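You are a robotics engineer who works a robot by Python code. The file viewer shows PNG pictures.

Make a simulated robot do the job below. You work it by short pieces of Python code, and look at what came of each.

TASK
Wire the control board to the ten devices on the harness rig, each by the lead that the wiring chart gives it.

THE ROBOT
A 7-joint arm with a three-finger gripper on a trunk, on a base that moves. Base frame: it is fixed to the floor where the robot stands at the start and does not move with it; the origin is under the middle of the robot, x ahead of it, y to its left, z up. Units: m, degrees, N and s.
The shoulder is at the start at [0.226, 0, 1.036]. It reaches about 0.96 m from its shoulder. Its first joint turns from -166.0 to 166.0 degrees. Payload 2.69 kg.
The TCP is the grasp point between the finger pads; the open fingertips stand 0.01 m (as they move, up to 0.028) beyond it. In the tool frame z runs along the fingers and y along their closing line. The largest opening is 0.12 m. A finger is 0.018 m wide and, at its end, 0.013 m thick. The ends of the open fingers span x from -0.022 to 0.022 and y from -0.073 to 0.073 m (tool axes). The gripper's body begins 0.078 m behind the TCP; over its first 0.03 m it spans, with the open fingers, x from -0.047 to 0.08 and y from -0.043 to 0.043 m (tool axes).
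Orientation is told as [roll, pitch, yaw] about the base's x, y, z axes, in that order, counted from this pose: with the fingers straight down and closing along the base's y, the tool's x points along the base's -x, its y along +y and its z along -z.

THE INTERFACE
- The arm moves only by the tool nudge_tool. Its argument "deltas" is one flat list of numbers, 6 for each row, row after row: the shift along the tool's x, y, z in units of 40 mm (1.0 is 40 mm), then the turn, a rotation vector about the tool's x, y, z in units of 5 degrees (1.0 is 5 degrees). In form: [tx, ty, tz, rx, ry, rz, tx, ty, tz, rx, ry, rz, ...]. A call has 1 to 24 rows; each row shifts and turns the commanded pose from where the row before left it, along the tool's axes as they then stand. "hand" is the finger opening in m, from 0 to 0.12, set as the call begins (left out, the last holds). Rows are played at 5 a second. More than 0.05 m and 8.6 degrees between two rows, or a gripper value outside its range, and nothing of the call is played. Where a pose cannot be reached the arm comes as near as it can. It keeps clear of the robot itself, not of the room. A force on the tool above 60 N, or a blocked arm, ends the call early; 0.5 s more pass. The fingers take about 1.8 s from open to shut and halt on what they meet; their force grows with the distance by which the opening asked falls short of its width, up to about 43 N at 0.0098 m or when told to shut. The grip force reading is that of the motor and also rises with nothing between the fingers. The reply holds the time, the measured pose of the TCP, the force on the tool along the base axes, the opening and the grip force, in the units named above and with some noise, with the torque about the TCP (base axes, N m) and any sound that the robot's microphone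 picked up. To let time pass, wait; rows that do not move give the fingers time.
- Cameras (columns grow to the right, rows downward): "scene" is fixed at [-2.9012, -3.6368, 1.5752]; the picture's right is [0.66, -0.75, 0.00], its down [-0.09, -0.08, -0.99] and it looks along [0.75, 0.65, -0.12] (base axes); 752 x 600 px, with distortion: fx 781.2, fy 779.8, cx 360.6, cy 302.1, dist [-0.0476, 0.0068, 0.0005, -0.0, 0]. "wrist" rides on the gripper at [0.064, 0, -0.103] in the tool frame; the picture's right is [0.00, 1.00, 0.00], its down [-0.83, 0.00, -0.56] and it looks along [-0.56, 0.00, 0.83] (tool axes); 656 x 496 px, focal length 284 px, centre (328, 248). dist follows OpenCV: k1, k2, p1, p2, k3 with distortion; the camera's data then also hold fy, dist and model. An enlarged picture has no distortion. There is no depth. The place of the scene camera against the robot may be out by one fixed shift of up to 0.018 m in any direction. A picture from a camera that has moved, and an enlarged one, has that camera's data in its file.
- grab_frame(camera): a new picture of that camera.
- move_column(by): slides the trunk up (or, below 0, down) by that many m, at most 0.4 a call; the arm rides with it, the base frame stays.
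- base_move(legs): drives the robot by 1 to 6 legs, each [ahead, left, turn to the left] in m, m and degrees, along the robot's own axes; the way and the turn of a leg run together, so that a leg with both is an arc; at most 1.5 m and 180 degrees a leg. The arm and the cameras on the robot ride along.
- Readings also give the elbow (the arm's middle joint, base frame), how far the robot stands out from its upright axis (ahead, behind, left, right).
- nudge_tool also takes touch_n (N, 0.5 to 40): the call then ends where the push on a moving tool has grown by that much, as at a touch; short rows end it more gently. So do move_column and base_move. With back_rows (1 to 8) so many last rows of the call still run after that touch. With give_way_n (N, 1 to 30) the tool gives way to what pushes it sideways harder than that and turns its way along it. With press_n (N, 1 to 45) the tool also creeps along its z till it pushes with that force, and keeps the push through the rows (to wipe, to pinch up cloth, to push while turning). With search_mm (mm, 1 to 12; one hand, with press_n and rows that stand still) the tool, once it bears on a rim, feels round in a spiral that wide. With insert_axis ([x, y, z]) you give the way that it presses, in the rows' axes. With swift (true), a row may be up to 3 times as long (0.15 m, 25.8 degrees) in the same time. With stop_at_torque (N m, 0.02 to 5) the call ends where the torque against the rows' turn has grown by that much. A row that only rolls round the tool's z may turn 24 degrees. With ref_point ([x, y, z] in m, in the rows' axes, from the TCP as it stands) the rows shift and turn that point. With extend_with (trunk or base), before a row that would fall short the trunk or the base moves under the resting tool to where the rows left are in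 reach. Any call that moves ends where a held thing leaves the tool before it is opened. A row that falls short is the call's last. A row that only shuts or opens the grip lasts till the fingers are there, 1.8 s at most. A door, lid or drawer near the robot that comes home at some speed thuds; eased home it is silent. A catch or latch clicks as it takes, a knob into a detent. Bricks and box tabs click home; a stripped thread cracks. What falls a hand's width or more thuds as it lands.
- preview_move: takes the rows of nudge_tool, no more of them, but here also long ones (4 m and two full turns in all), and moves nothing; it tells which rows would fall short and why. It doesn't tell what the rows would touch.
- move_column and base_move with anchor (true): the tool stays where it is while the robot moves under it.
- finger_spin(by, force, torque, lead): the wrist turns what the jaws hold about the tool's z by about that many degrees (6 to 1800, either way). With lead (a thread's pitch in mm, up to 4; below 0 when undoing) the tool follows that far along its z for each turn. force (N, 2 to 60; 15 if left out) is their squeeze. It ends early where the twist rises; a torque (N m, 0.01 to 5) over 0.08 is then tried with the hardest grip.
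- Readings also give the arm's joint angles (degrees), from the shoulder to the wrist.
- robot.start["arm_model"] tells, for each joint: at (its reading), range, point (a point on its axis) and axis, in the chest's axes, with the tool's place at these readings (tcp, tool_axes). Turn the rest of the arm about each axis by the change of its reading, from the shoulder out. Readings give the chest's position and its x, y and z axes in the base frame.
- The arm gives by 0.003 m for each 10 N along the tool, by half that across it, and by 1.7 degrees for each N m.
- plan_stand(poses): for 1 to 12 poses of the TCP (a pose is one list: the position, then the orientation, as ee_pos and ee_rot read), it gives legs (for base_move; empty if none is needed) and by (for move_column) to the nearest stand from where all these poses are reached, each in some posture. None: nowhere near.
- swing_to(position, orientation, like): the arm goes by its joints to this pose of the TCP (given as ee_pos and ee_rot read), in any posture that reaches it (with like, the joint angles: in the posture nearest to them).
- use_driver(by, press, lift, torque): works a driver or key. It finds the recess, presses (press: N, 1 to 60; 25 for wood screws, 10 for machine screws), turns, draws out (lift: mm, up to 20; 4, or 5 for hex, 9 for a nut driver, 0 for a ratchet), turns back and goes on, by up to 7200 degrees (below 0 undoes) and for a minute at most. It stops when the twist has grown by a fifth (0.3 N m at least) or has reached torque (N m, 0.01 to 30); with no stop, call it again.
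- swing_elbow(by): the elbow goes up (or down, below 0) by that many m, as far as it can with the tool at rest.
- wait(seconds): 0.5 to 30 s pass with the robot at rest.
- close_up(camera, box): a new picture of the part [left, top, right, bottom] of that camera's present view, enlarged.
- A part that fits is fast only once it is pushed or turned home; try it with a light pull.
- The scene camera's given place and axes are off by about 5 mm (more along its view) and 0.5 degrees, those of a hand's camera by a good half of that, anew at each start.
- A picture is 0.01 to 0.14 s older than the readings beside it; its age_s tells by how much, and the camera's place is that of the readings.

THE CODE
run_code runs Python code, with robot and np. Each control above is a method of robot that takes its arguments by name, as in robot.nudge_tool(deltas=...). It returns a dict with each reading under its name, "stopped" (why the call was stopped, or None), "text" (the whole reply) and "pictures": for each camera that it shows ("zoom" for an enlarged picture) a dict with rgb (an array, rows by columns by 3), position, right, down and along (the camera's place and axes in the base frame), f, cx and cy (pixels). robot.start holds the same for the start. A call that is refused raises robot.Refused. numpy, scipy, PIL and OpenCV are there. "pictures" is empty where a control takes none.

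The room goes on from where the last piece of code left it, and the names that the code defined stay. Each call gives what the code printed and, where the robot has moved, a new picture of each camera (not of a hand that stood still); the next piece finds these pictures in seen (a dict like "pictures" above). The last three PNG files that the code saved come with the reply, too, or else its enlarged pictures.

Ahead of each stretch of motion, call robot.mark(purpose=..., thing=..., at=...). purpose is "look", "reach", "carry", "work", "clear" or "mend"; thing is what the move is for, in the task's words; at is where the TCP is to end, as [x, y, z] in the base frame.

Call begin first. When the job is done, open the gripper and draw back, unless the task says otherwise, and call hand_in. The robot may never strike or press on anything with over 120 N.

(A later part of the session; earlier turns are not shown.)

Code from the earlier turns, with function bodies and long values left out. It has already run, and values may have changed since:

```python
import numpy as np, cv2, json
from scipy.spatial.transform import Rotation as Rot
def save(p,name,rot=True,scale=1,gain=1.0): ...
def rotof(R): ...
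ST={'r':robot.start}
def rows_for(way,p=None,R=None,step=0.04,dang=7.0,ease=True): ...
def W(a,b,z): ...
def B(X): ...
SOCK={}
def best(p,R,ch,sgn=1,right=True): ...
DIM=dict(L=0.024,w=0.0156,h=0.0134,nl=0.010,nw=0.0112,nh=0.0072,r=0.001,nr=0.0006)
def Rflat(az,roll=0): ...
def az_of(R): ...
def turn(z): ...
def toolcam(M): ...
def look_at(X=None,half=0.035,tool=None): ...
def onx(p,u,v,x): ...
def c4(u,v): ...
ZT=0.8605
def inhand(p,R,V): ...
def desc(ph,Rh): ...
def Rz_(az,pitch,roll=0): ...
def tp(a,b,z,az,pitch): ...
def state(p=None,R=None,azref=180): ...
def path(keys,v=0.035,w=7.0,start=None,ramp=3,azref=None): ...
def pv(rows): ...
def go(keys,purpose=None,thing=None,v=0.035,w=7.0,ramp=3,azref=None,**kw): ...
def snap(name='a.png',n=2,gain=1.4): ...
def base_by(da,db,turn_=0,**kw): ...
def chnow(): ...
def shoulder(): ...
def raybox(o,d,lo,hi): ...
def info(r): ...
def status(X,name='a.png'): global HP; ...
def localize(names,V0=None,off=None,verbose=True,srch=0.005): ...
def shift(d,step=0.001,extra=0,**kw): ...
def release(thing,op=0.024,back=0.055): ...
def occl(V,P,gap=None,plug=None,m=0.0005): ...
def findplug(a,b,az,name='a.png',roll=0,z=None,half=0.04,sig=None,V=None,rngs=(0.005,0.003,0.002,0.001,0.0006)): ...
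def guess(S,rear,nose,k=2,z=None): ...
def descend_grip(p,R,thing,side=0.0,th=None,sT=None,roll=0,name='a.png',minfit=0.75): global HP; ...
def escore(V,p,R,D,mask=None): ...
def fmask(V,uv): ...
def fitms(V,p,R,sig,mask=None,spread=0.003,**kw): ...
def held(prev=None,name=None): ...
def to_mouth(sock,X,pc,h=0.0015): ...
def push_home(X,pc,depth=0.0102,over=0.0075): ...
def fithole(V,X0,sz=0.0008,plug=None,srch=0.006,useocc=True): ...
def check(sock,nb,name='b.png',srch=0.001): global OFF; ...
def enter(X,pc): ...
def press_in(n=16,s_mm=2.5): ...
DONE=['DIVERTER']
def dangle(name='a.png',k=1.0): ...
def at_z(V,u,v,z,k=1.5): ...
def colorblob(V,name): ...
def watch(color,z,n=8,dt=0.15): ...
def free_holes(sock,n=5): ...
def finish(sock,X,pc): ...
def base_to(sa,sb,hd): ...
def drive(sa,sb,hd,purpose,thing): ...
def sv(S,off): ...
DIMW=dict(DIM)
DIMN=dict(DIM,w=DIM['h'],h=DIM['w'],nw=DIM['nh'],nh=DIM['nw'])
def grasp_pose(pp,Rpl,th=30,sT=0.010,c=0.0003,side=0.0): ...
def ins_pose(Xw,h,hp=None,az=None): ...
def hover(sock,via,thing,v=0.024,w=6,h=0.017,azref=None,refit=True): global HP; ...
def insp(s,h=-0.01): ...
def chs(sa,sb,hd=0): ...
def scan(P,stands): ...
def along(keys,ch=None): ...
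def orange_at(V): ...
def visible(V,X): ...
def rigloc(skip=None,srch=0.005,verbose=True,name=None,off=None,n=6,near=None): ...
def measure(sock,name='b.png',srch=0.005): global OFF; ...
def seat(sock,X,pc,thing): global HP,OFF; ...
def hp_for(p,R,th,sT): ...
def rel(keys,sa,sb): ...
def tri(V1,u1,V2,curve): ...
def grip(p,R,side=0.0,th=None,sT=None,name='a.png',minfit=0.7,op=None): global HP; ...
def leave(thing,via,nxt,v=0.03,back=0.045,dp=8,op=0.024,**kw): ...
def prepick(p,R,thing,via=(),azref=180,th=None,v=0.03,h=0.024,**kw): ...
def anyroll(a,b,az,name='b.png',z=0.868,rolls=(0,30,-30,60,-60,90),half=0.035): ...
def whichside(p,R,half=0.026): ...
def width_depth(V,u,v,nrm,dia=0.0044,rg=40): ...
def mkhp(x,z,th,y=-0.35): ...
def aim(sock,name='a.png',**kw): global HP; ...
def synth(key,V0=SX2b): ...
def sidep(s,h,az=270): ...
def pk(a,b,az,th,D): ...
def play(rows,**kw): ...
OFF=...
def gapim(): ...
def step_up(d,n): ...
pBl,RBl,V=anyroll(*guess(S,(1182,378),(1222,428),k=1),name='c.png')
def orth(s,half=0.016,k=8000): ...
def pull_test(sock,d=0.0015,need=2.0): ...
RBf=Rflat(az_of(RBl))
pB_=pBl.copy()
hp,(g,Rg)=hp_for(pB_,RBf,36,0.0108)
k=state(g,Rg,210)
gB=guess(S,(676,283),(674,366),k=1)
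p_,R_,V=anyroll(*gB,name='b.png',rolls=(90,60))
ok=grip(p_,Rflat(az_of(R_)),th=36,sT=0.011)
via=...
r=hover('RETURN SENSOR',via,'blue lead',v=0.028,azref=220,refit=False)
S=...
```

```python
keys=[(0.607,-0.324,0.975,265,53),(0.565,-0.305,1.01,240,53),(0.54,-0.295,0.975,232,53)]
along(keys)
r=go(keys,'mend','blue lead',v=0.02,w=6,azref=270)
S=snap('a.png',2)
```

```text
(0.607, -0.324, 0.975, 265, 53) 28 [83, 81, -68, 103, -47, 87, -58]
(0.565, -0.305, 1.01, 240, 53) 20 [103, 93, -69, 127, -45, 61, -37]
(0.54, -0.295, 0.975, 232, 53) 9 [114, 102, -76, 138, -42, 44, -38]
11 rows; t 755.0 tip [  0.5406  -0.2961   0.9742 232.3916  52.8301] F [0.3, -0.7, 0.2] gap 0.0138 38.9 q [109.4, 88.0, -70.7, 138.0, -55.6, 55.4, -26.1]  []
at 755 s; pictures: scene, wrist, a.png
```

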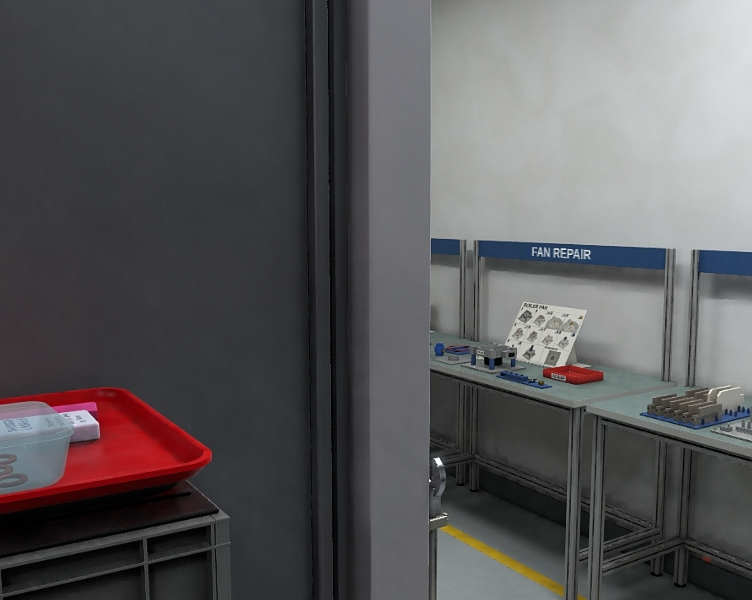

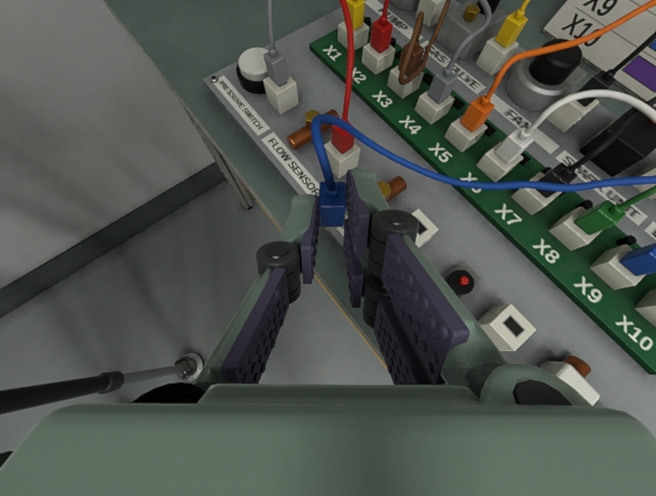

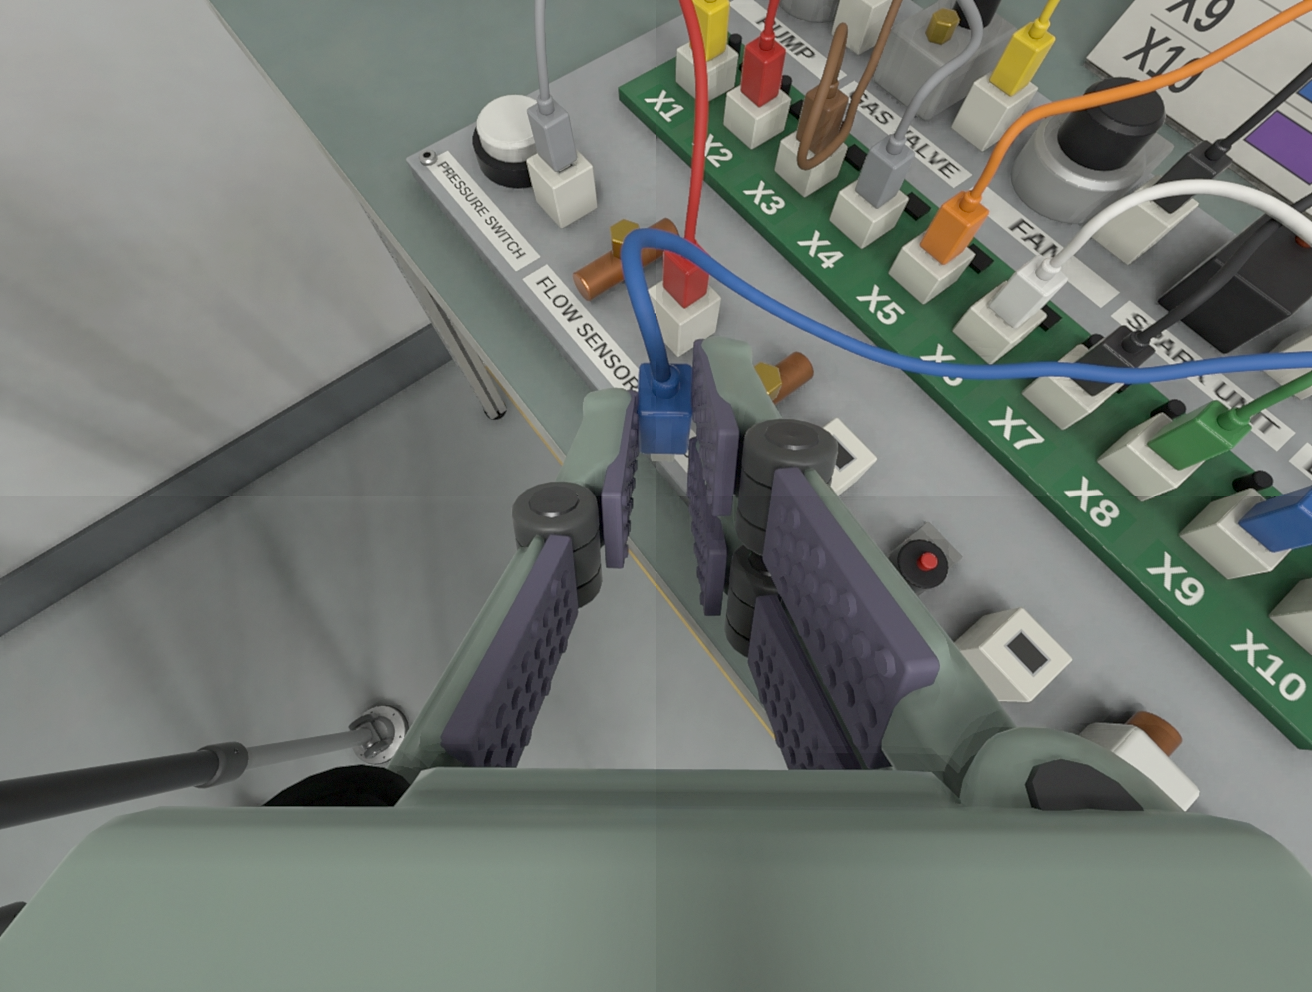

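```python
HP=held()
g,Rg=ins_pose(W(*(SOCK['RETURN SENSOR']+OFF)),0.011); k=state(g,Rg,270); print(k)
keys=[(0.555,-0.312,k[2]+0.004,238,k[4]),(0.59,-0.322,k[2]+0.001,256,k[4]),tuple(k)]
r=go(keys,'carry','blue lead',v=0.012,w=4.5,azref=240)
S=snap('a.png',2); X,pc=measure('RETURN SENSOR')
```

```text
in hand {'pos': [9.7, -0.3, 27.8], 'theta': np.float64(37.3), 'yaw': np.float64(0.8), 'roll': np.float64(-0.8)} 0.96 0.83
[  0.61292145  -0.32306135   0.93611041 270.9         52.66456948]
13 rows; t 757.9 tip [  0.6108  -0.3219   0.9373 270.4855  52.8066] F [0.0, 0.8, 0.5] gap 0.0143 38.8 q [81.1, 82.0, -74.4, 100.0, -45.6, 87.3, -66.4]  []
offset mm [-0.9 -2.  -0.4] sd/0.1mm [0.13 0.1  0.15] [('FLOW SENSOR', 1.0, 0.25), ('X6', 0.96, 0.33), ('X7', 0.98, 0.42), ('X5', 1.0, 0.67), ('X4', 0.85, 0.24), ('X3', 0.83, 0.45)]
in hand {'pos': [9.8, -0.3, 27.8], 'theta': np.float64(36.5), 'yaw': np.float64(0.4), 'roll': np.float64(-1.2)} 0.94 | hole [ 0.6122 -0.318   0.9006] vs map [-0.5 -2.5 -0.4] fit 0.29 | nose-hole mm [-1.6  1.5 11.4] axis [ 0.004 -0.011 -1.   ]
at 758 s; pictures: scene, wrist, a.png, b.png
```

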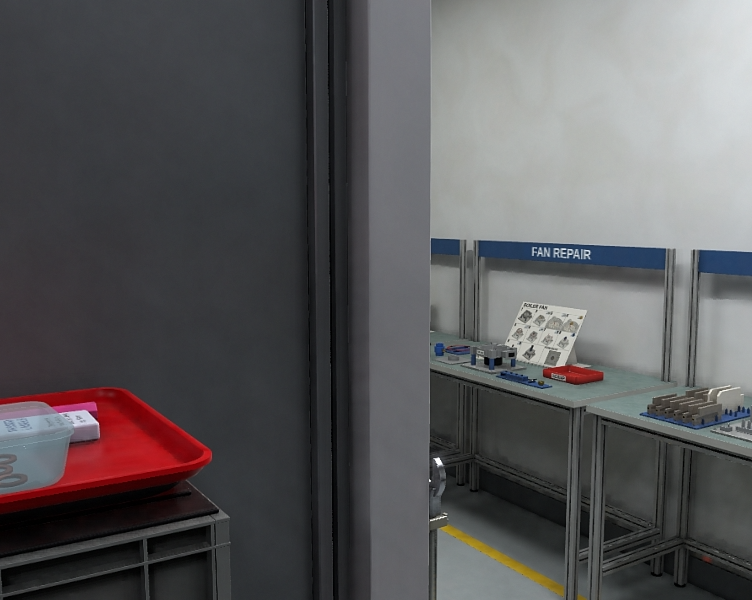

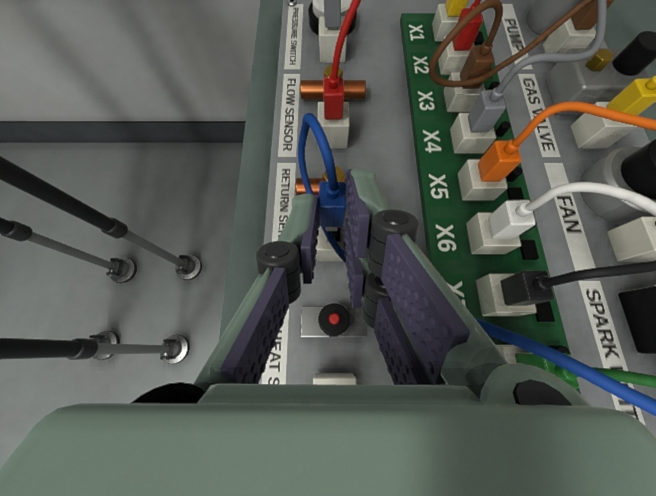

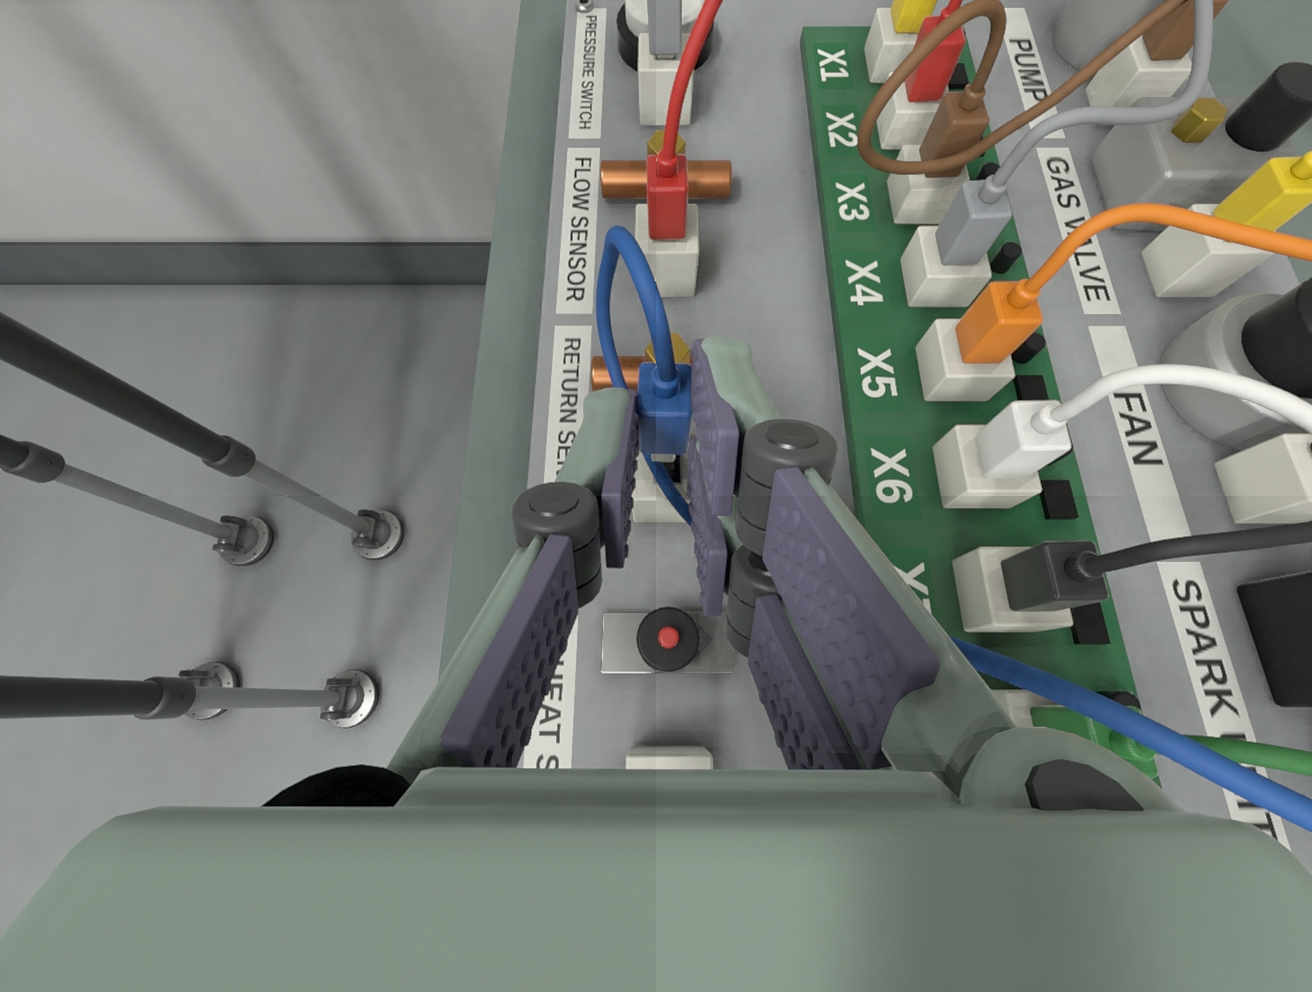

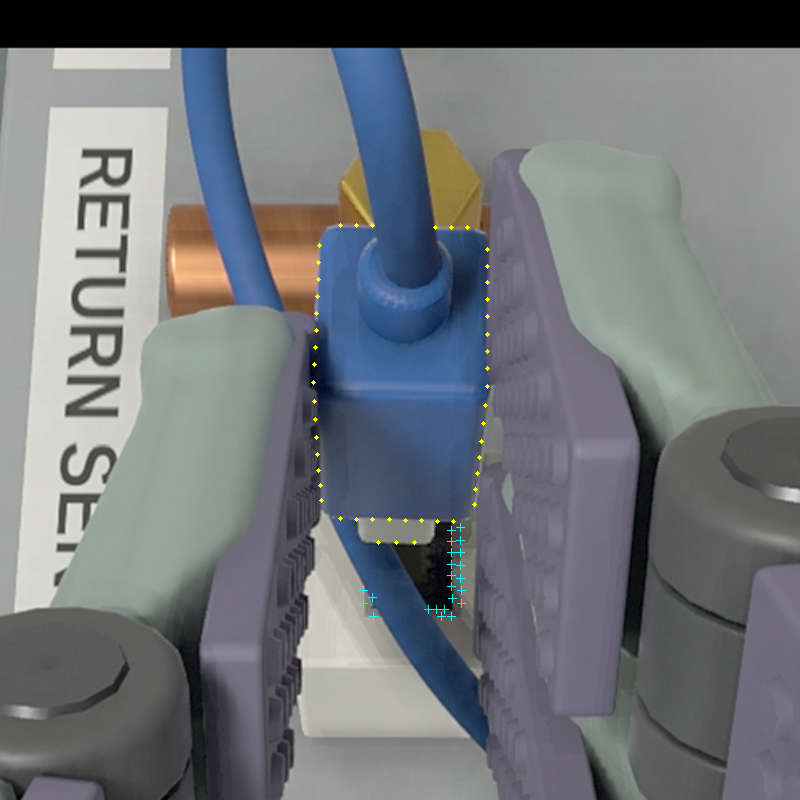

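```python
V=look_at(tool=[-0.006,0,0.036],half=0.03); im=V['rgb'].astype(float); save(V['rgb'],'c.png',rot=False,scale=1.5,gain=1.5)
blue=(im[...,2]-im[...,0])/(im.sum(2)+30)
def runs(row,th=0.07):
    x=blue[row-1:row+2].mean(0); m=x>th; out=[]; i=0
    while i<len(x):
        if m[i]:
            j=i
            while j<len(x) and m[j]: j+=1
            if 15<j-i<70: out.append((i,j))
            i=j
        else: i+=1
    return out
for row in list(range(10,200,20))+list(range(320,496,12)): print(row,runs(row))
print(V['f'],B(V['position']))
```

```text
10 [(174, 207), (290, 338)]
30 [(177, 210), (295, 341)]
50 [(181, 214), (300, 344)]
70 [(186, 219), (304, 347)]
90 [(192, 224), (309, 350)]
110 [(199, 229)]
130 [(206, 236)]
150 [(227, 244)]
170 []
190 []
320 [(287, 323)]
332 [(293, 329)]
344 [(299, 337)]
356 [(305, 344)]
368 [(312, 350)]
380 [(319, 357)]
392 [(327, 366)]
404 [(335, 375)]
416 [(344, 384)]
428 [(353, 383)]
440 [(363, 389)]
452 [(374, 391)]
464 []
476 []
488 []
1290.1 [ 0.60930721 -0.38749105  1.06917924]
at 758 s; pictures: c.png
```

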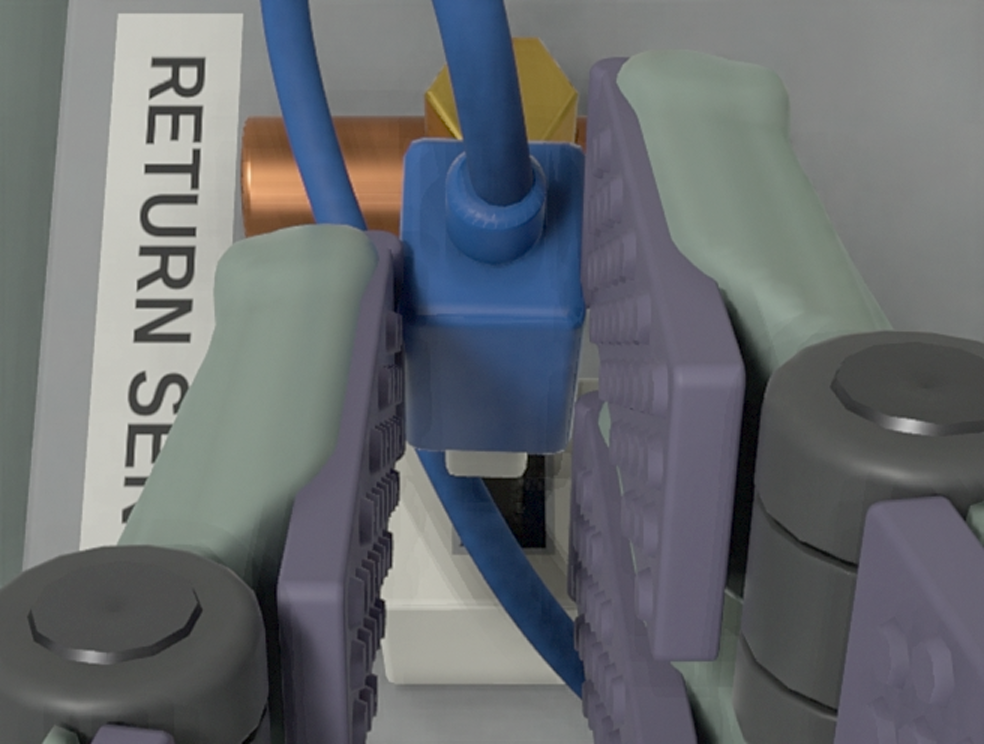

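```python
k=state(azref=270)
keys=[(0.590,-0.335,0.9365,270.5,k[4]),(0.582,-0.341,0.928,270.5,k[4]),(0.582,-0.341,0.915,270.5,k[4])]
r=go(keys,'mend','blue lead',v=0.01,w=4,azref=270)
V=look_at(W(0.60,-0.325,0.90),0.05); save(V['rgb'],'c.png',rot=False,scale=1.6,gain=1.5)
```

```text
8 rows; t 759.8 tip [  0.5827  -0.3408   0.9158 270.4787  52.6468] F [0.1, -0.5, -0.4] gap 0.0143 39.0 q [86.8, 80.3, -76.2, 103.8, -46.3, 87.9, -68.5]  []
at 760 s; pictures: scene, wrist, c.png
```

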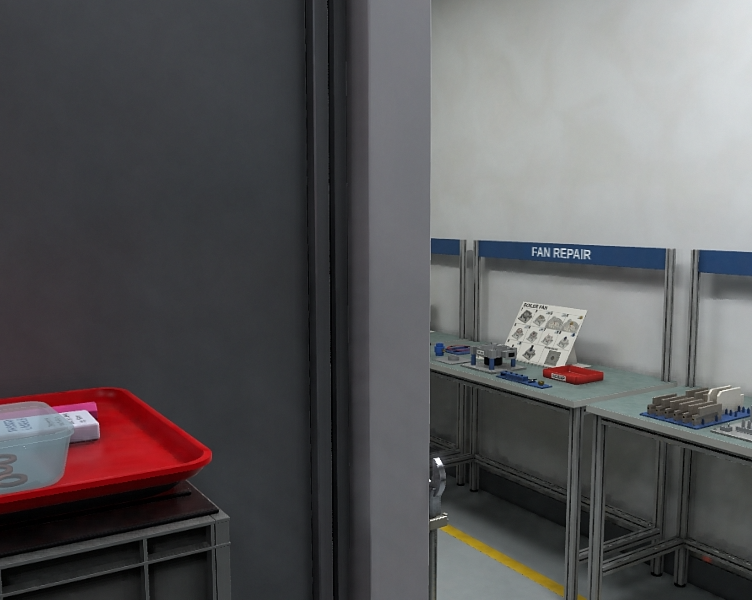

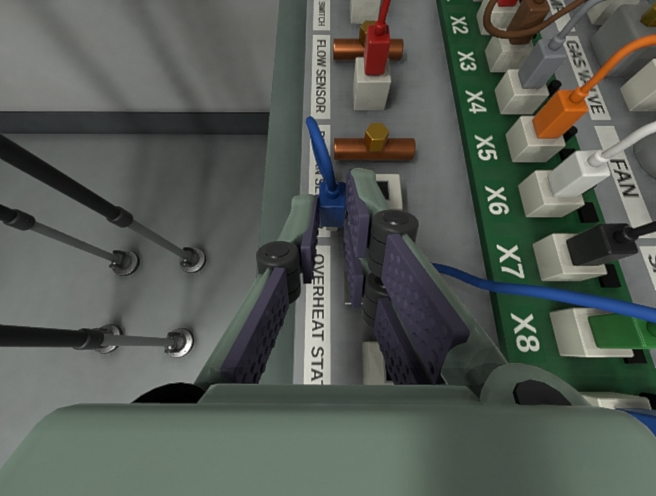

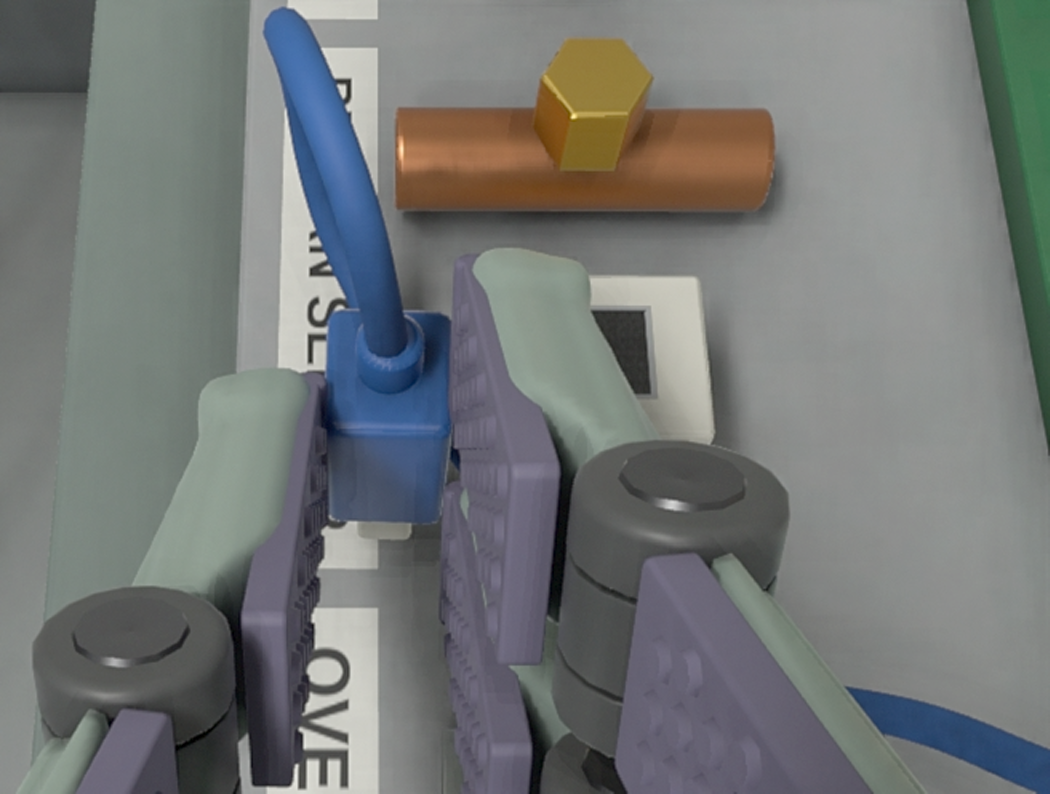

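```python
g,Rg=ins_pose(W(*(SOCK['RETURN SENSOR']+OFF)),0.003); k=state(g,Rg,270); print(k)
keys=[(0.592,-0.331,0.919,270.7,k[4]),(0.594,-0.329,k[2],270.8,k[4]),tuple(k)]
keys=[(0.588,-0.334,0.920,270.7,k[4]),(0.597,-0.328,k[2],270.8,k[4]),tuple(k)]
r=go(keys,'carry','blue lead',v=0.005,w=4,azref=270,touch_n=4)
V=look_at(tool=[-0.006,0,0.036],half=0.04); save(V['rgb'],'c.png',rot=False,scale=1.5,gain=1.5)
X,pc=measure('RETURN SENSOR',srch=0.003)
```

```text
[  0.61191171  -0.32325644   0.92892042 270.9         53.45704341]
10 rows; t 762.1 tip [  0.6128  -0.3239   0.9266 270.9045  53.4544] F [-0.8, 0.5, -0.2] gap 0.0139 39.3 q [81.2, 81.4, -75.2, 99.5, -45.6, 87.2, -67.8]  []
offset mm [ 0.2 -1.6 -1.4] sd/0.1mm [0.13 0.1  0.14] [('FLOW SENSOR', 1.0, 0.15), ('X6', 0.96, 0.57), ('X7', 0.97, 0.79), ('X5', 1.0, 0.68), ('X4', 0.78, 0.12), ('X3', 0.82, 0.73)]
in hand {'pos': [10.0, -0.4, 27.7], 'theta': np.float64(36.6), 'yaw': np.float64(0.5), 'roll': np.float64(-1.0)} 0.96 | hole [ 0.6128 -0.3171  0.8996] vs map [ 0.2 -1.6 -1.4] fit 0.19 | nose-hole mm [-0.2 -1.   1.9] axis [ 0.008  0.001 -1.   ]
at 762 s; pictures: scene, wrist, c.png, b.png
```

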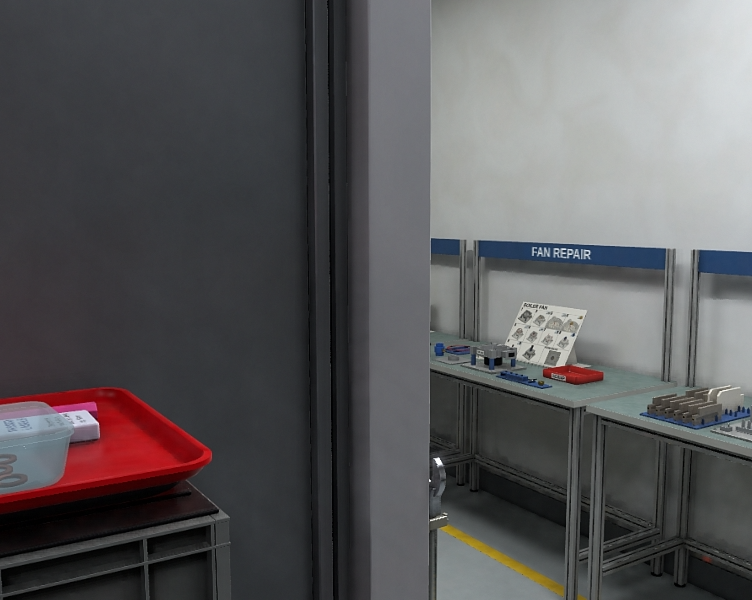

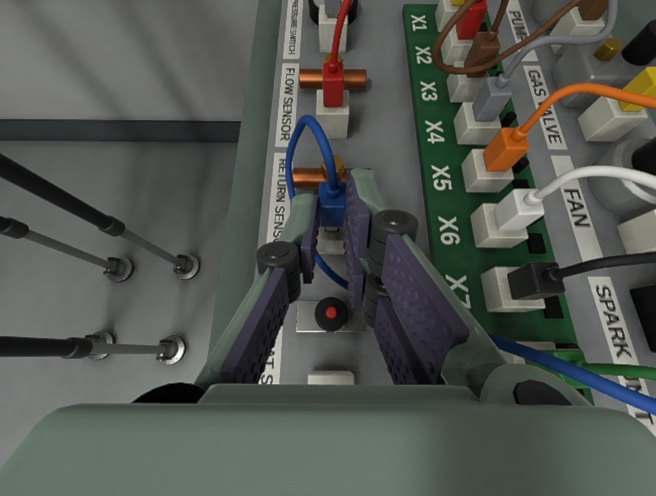

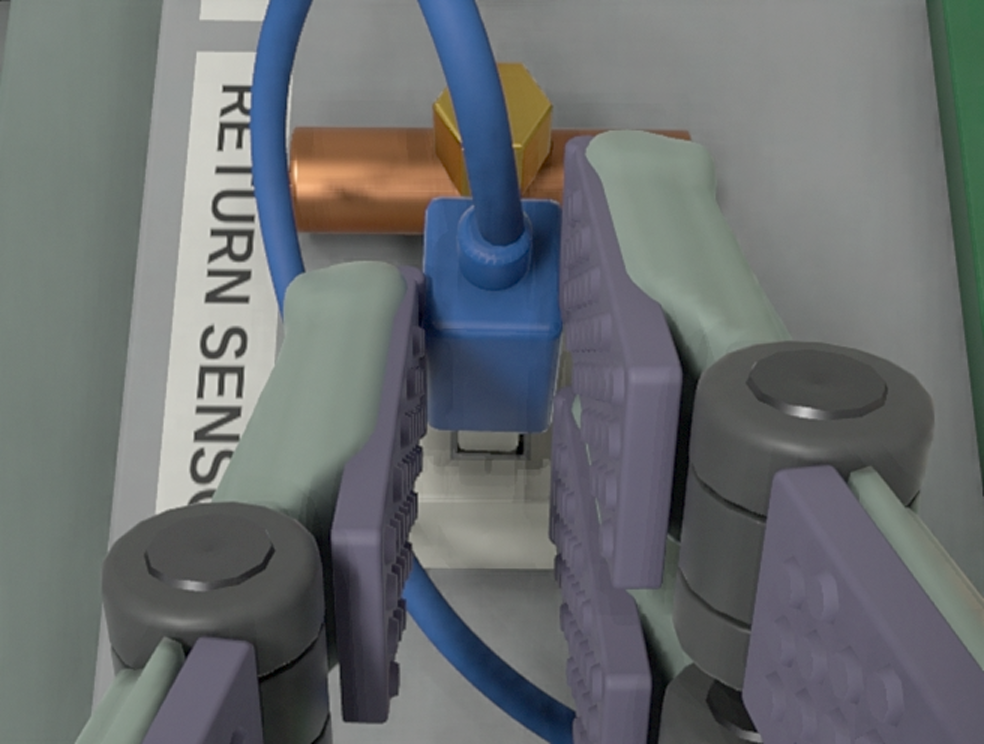

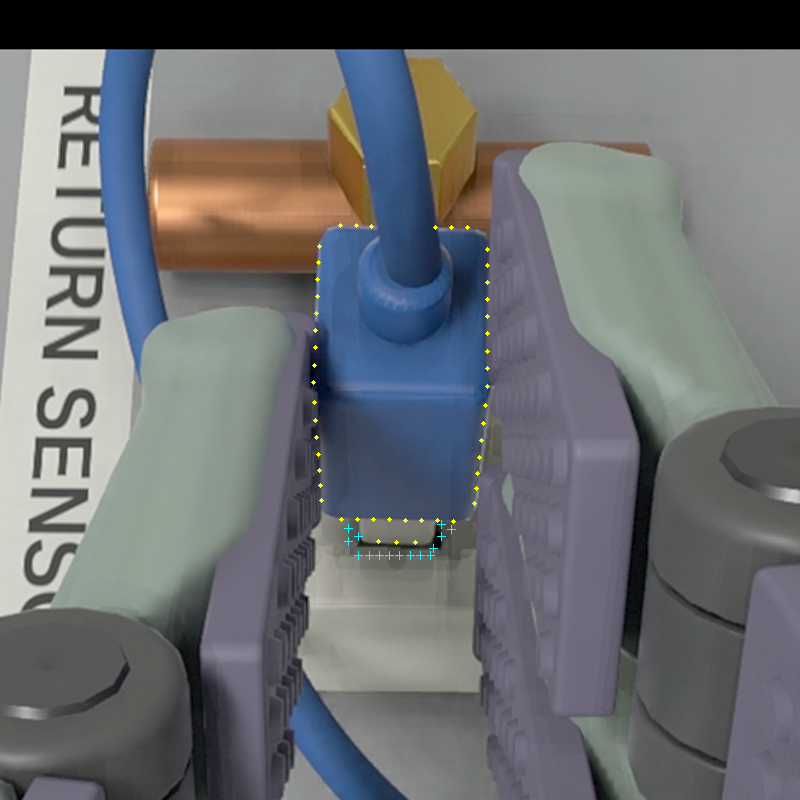

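```python
robot.mark(purpose='work',thing='blue lead',at=ins_pose(X,-0.01)[0].round(4).tolist())
g2,Rg=ins_pose(X,-0.001); r=play(rows_for([(g2,Rg,0.0012)],*pc,dang=1),touch_n=5); ima=gapim(); print(info(r))
r=press_in(); imb=gapim(); save(np.hstack([ima,imb]),'c.png',rot=False,gain=1.5)
if 'snap' in r['text']:
    Fz=pull_test('RETURN SENSOR')
    if Fz<-1.5: DONE.append('RETURN SENSOR'); print('SEATED',len(DONE))
print(state(azref=270))
```

```text
({'time_s': 762.9, 'wrist_force': [-2.5, -1.1, 2.2], 'moment': [0.02, 0.06, 0.05], 'finger_gap': 0.0148, 'grip_force': 39.0}, [])
({'time_s': 766.7, 'wrist_force': [-2.5, 0.0, 0.7], 'mean force': [-1.32, -1.59, 8.4], 'moment': [-0.01, 0.14, 0.12], 'finger_gap': 0.0139, 'grip_force': 38.7, 'stopped': 'stopped in row 3: it sank and bears again, or is held from two sides; the commanded pose is now the measured one'}, ['the tool went since the first touch: [-0.0016, -0.0023, -0.0101]', 'heard: snap', 'stopped in row 3: it sank and bears again, or is held from two sides; the commanded pose is now the measured one']) moved [ -0.5  -2.8 -11.6]
pull: force [-0.93, 1.03, 2.71] gap 0.0139 []
pull: force [-2.07, 1.99, 0.59] gap 0.0139 []
pull: force [-1.74, 1.28, -1.51] gap 0.0139 []
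SEATED 18
[  0.61225986  -0.32465569   0.91499142 272.11581149  57.80517759]
at 770 s; pictures: scene, wrist, c.png
```

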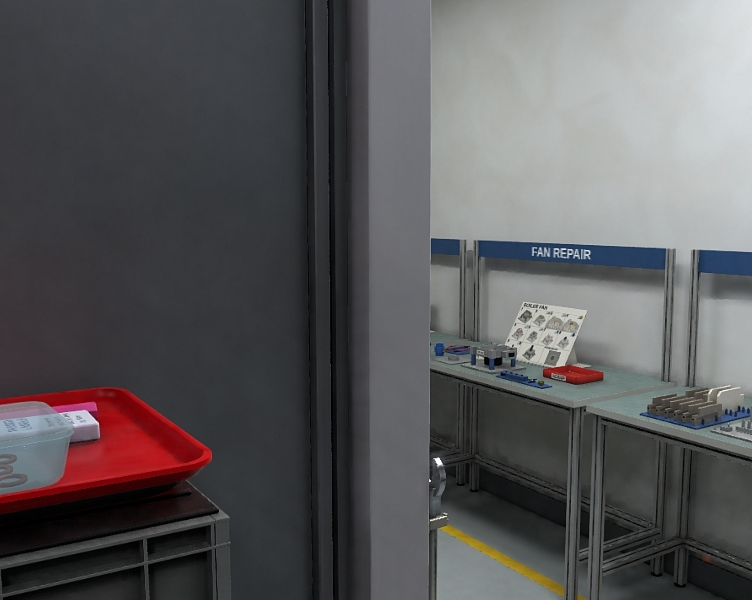

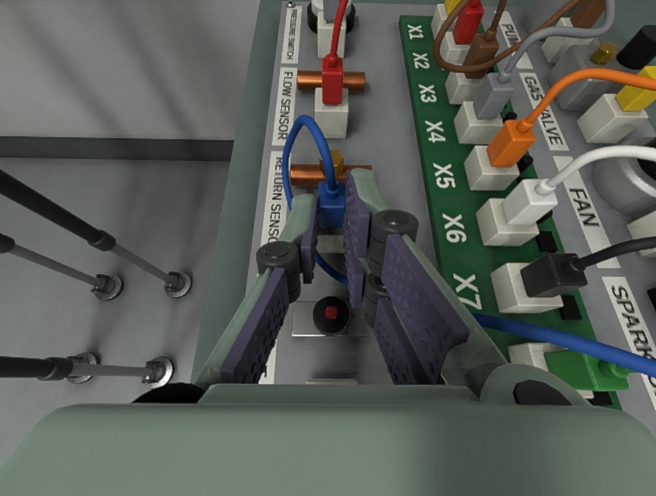

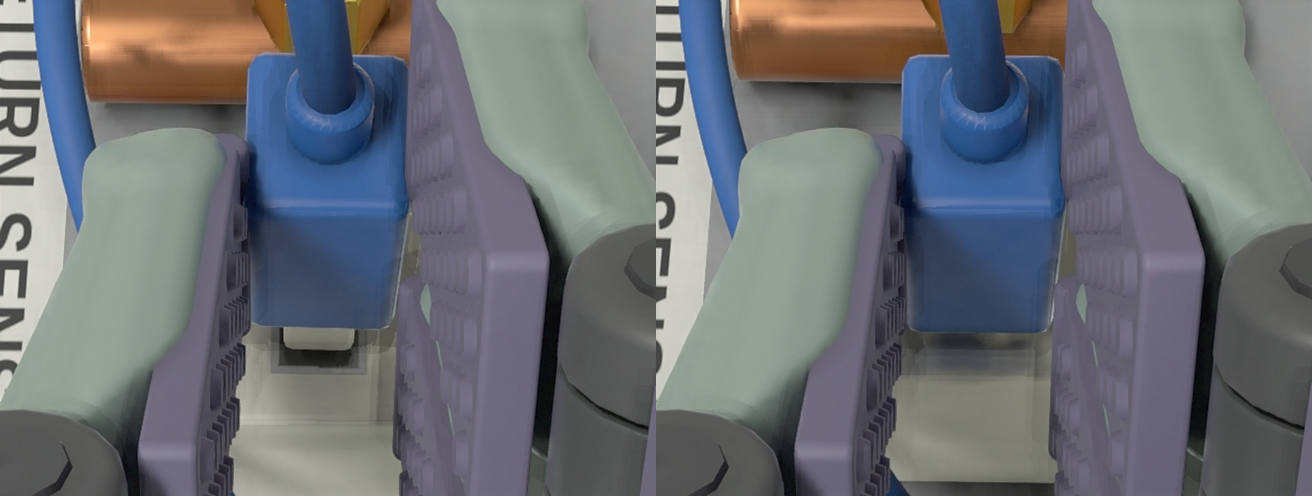

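```python
P={'pW':pk(0.6375,-0.590,178,36,DIMN),'pW+':(pk(0.6375,-0.590,178,36,DIMN)[0]+[0,0,0.03],pk(0.6375,-0.590,178,36,DIMN)[1]),'pW2':pk(0.6375,-0.590,200,36,DIMN),'pG':pk(0.79,-0.67,230,36,DIMN),'pG2':pk(0.76,-0.64,240,36,DIMN),
   'OVH':sidep('OVERHEAT STAT',-0.01),'WAT':sidep('WATER METER',-0.01),'OVHf':insp('OVERHEAT STAT'),'WATf':insp('WATER METER')}
for st in [(0.182,-0.252,0),(0.25,-0.25,0),(0.3,-0.3,0),(0.2,-0.45,0),(0.25,-0.5,0),(0.2,-0.6,0),(0.25,-0.6,0),(0.2,-0.7,0),(0.25,-0.7,0),(0.3,-0.7,0),(0.25,-0.8,0)]:
    ch=chs(*st); print(st,{k:round(float(best(p,R,ch)[0])) for k,(p,R) in P.items()})
```

```text
(0.182, -0.252, 0) {'pW': 2, 'pW+': 0, 'pW2': 3, 'pG': -99, 'pG2': 12, 'OVH': 22, 'WAT': 14, 'OVHf': -2, 'WATf': 11}
(0.25, -0.25, 0) {'pW': 2, 'pW+': -1, 'pW2': 2, 'pG': 10, 'pG2': 9, 'OVH': 23, 'WAT': 14, 'OVHf': -99, 'WATf': 5}
(0.3, -0.3, 0) {'pW': 1, 'pW+': -1, 'pW2': 1, 'pG': 7, 'pG2': 7, 'OVH': 26, 'WAT': 19, 'OVHf': -99, 'WATf': -99}
(0.2, -0.45, 0) {'pW': 3, 'pW+': 1, 'pW2': 1, 'pG': 6, 'pG2': 4, 'OVH': 34, 'WAT': 30, 'OVHf': -99, 'WATf': -99}
(0.25, -0.5, 0) {'pW': 6, 'pW+': 3, 'pW2': 3, 'pG': 3, 'pG2': 2, 'OVH': 22, 'WAT': 30, 'OVHf': -99, 'WATf': -99}
(0.2, -0.6, 0) {'pW': 6, 'pW+': 4, 'pW2': 4, 'pG': 4, 'pG2': 3, 'OVH': 27, 'WAT': 31, 'OVHf': -2, 'WATf': -99}
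(0.25, -0.6, 0) {'pW': 8, 'pW+': 6, 'pW2': 4, 'pG': 2, 'pG2': 2, 'OVH': 18, 'WAT': 22, 'OVHf': -99, 'WATf': -99}
(0.2, -0.7, 0) {'pW': 9, 'pW+': 7, 'pW2': 4, 'pG': 3, 'pG2': 2, 'OVH': 28, 'WAT': 27, 'OVHf': 5, 'WATf': -2}
(0.25, -0.7, 0) {'pW': 11, 'pW+': 9, 'pW2': 6, 'pG': 2, 'pG2': 1, 'OVH': 18, 'WAT': 18, 'OVHf': 1, 'WATf': -99}
(0.3, -0.7, 0) {'pW': 12, 'pW+': 11, 'pW2': 8, 'pG': 1, 'pG2': 1, 'OVH': 10, 'WAT': 9, 'OVHf': -2, 'WATf': -99}
(0.25, -0.8, 0) {'pW': 12, 'pW+': 10, 'pW2': 7, 'pG': 2, 'pG2': 1, 'OVH': 24, 'WAT': 19, 'OVHf': 5, 'WATf': 1}
at 770 s; pictures: none, as the robot has not moved
```

```python
via=[(0.60,-0.40,0.98,255,50),(0.585,-0.48,1.02,222,36),(0.59,-0.55,1.02,195,10)]
along(via)
r=leave('blue lead',via,'white lead, second plug',back=0.04,dp=4,op=0.025)
S=snap('a.png',2)
```

```text
(0.6, -0.4, 0.98, 255, 50) 28 [91, 85, -68, 101, -47, 87, -58]
(0.585, -0.48, 1.02, 222, 36) 25 [97, 87, -57, 108, -65, 90, -25]
(0.59, -0.55, 1.02, 195, 10) 11 [90, 102, -64, 96, -74, 104, -2]
17 rows; t 774.3 tip [  0.5863  -0.5495   1.0222 194.868   10.1318] F [-0.6, -0.5, 0.1] gap 0.0248 0.1 q [93.4, 111.6, -71.9, 95.8, -64.9, 94.4, -5.1]  []
at 774 s; pictures: scene, wrist, a.png
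```

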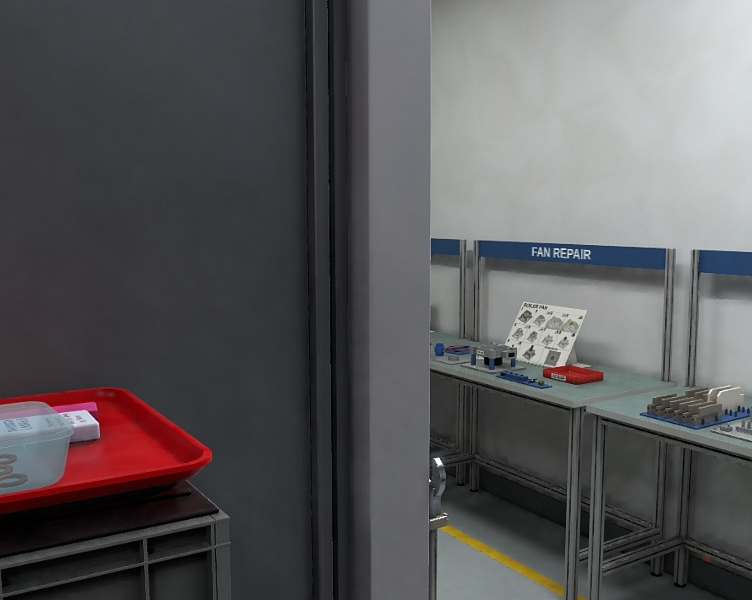

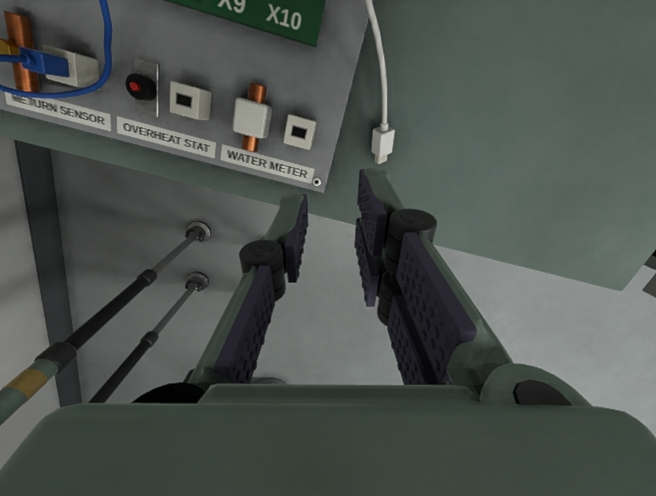

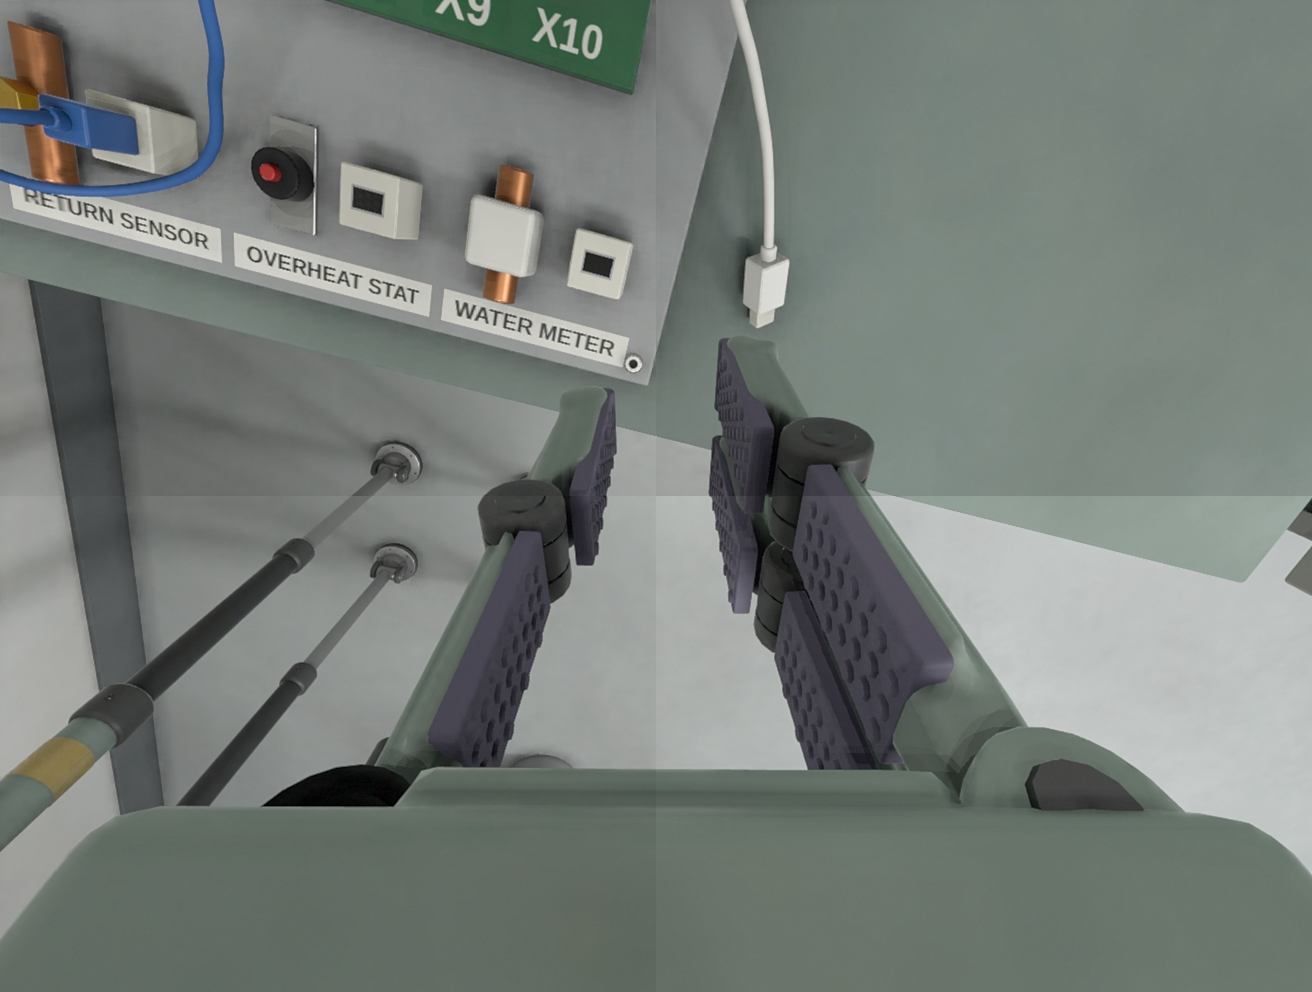

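```python
pWh,RWh,V=anyroll(*guess(S,(768,260),(761,321),k=1),name='b.png')
DIM.update(DIMN); RWf=Rflat(az_of(RWh)); pW_=pWh.copy(); pW_[2]=ZT+0.009
for th in (36,34):
    hp,(g,Rg)=hp_for(pW_,RWf,th,0.0105); k=state(g,Rg,190); print(k,desc(*hp))
    keys=[(0.605,-0.583,0.96,k[3]+2,-20),(k[0],k[1],k[2]+0.024,k[3],k[4]),tuple(k)]
    along(keys); print(pv(path(keys,0.025,6,azref=190)[0]))
```

```text
plug [ 0.6352 -0.5862  0.882 ] az -161.4 slope -26.3 roll -29.0 1.0 0.99
[  0.62521937  -0.58952505   0.87381028 198.61102675 -36.        ] {'pos': [11.0, 0.0, 25.3], 'theta': np.float64(36.0), 'yaw': np.float64(-0.0), 'roll': np.float64(0.0)}
(0.605, -0.583, 0.96, np.float64(200.6110267478639), -20) 0 [70, 113, -93, 75, -72, 112, -17]
(np.float64(0.6252193723387416), np.float64(-0.5895250517702928), np.float64(0.8978102755504345), np.float64(198.6110267478639), np.float64(-35.999999999999986)) 1 [53, 112, -118, 59, -69, 113, -22]
(np.float64(0.6252193723387416), np.float64(-0.5895250517702928), np.float64(0.8738102755504344), np.float64(198.6110267478639), np.float64(-35.999999999999986)) 2 [53, 111, -119, 60, -69, 111, -21]
every row is in reach
[  0.62521937  -0.58952505   0.87318124 198.61102675 -34.        ] {'pos': [10.8, -0.0, 25.2], 'theta': np.float64(34.0), 'yaw': np.float64(-0.0), 'roll': np.float64(0.0)}
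(0.605, -0.583, 0.96, np.float64(200.6110267478639), -20) 0 [70, 113, -93, 75, -72, 112, -17]
(np.float64(0.6252193723387416), np.float64(-0.5895250517702928), np.float64(0.8971812438763566), np.float64(198.6110267478639), np.float64(-34.0)) 1 [55, 111, -112, 61, -72, 114, -20]
(np.float64(0.6252193723387416), np.float64(-0.5895250517702928), np.float64(0.8731812438763565), np.float64(198.6110267478639), np.float64(-34.0)) 3 [55, 109, -114, 62, -72, 112, -19]
every row is in reach
at 774 s; pictures: scene, wrist, b.png
```

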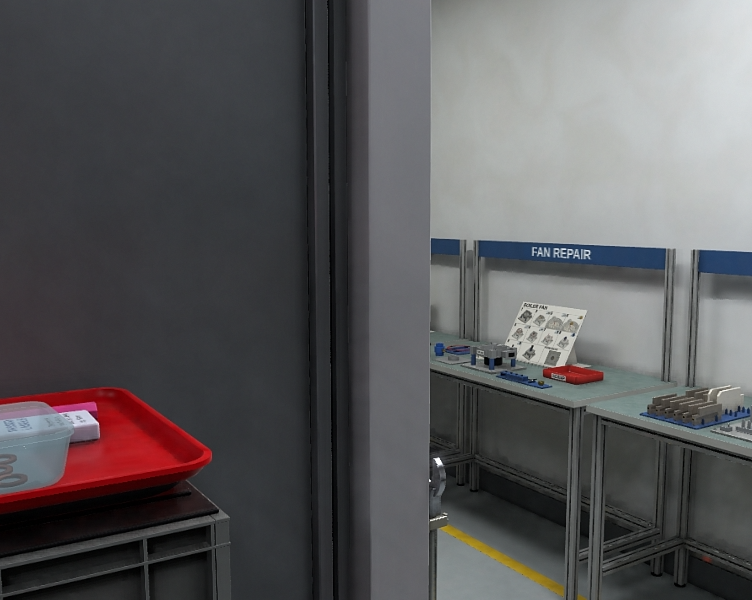

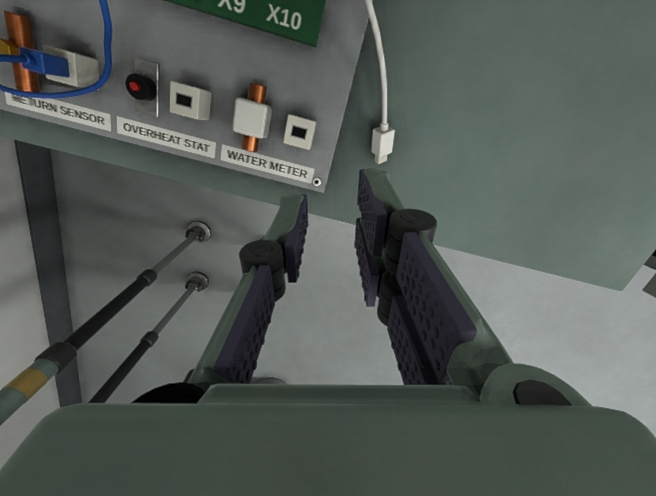

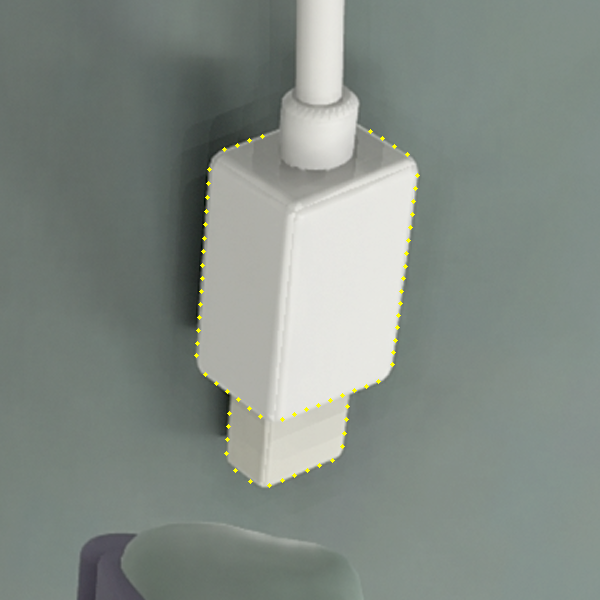

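```python
DIM.update(DIMW); HPW=mkhp(10.8,27.8,31.5,y=0)
def gpose(p,R,unroll=0,hp=None):
    ph,Rh=hp or HPW; R2=R@Rot.from_rotvec([np.radians(unroll),0,0]).as_matrix(); Rg=R2@Rh.T; return p-Rg@ph,Rg
def lowtips(g,Rg,op=0.028):
    pts=np.array([[x,s*(op/2+t),0.028] for x in (-0.022,0.022) for s in (1,) for t in (0,0.013)]+[[x,-(op/2+t),0.028] for x in (-0.009,0.009) for t in (0,0.013)])
    return np.array([B(g+Rg@q) for q in pts]).round(3)
for u in (0,10):
    g,Rg=gpose(pWh,RWh,u); print(u,B(g).round(3),rotof(Rg),'tool z',B(Rg[:,2]).round(2),'min z',lowtips(g,Rg)[:,2].min(),'housing',[B(g+Rg@np.array([0.08,y,-0.078])).round(3) for y in (-0.043,0.043)])
    for st in [(0.182,-0.252),(0.13,-0.22),(0.11,-0.25),(0.15,-0.17)]:
        ch=chs(*st); print('  ',st,[round(float(best(*q,ch)[0])) for q in ((g,Rg),(g-Rg[:,2]*0.04,Rg),insp('OVERHEAT STAT'),insp('OVERHEAT STAT',0.035))])
```

```text
0 [ 0.633 -0.602  0.907] [ -25.78594519   -1.84806054 -165.0049051 ] tool z [-0.26  0.35 -0.9 ] min z 0.87 housing [array([ 0.7  , -0.552,  0.994]), array([ 0.742, -0.618,  0.956])]
   (0.182, -0.252) [7, 3, -2, -1]
   (0.13, -0.22) [-99, -99, 9, 10]
   (0.11, -0.25) [-99, -99, 9, 9]
   (0.15, -0.17) [-99, -99, 12, 13]
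10 [ 0.631 -0.598  0.909] [ -17.01567903   -3.7539923  -169.87073293] tool z [-0.19  0.23 -0.95] min z 0.873 housing [array([ 0.698, -0.541,  0.991]), array([ 0.735, -0.614,  0.966])]
   (0.182, -0.252) [10, 7, -2, -1]
   (0.13, -0.22) [9, 5, 9, 10]
   (0.11, -0.25) [9, 5, 9, 9]
   (0.15, -0.17) [8, -99, 12, 13]
at 774 s; pictures: none, as the robot has not moved
```

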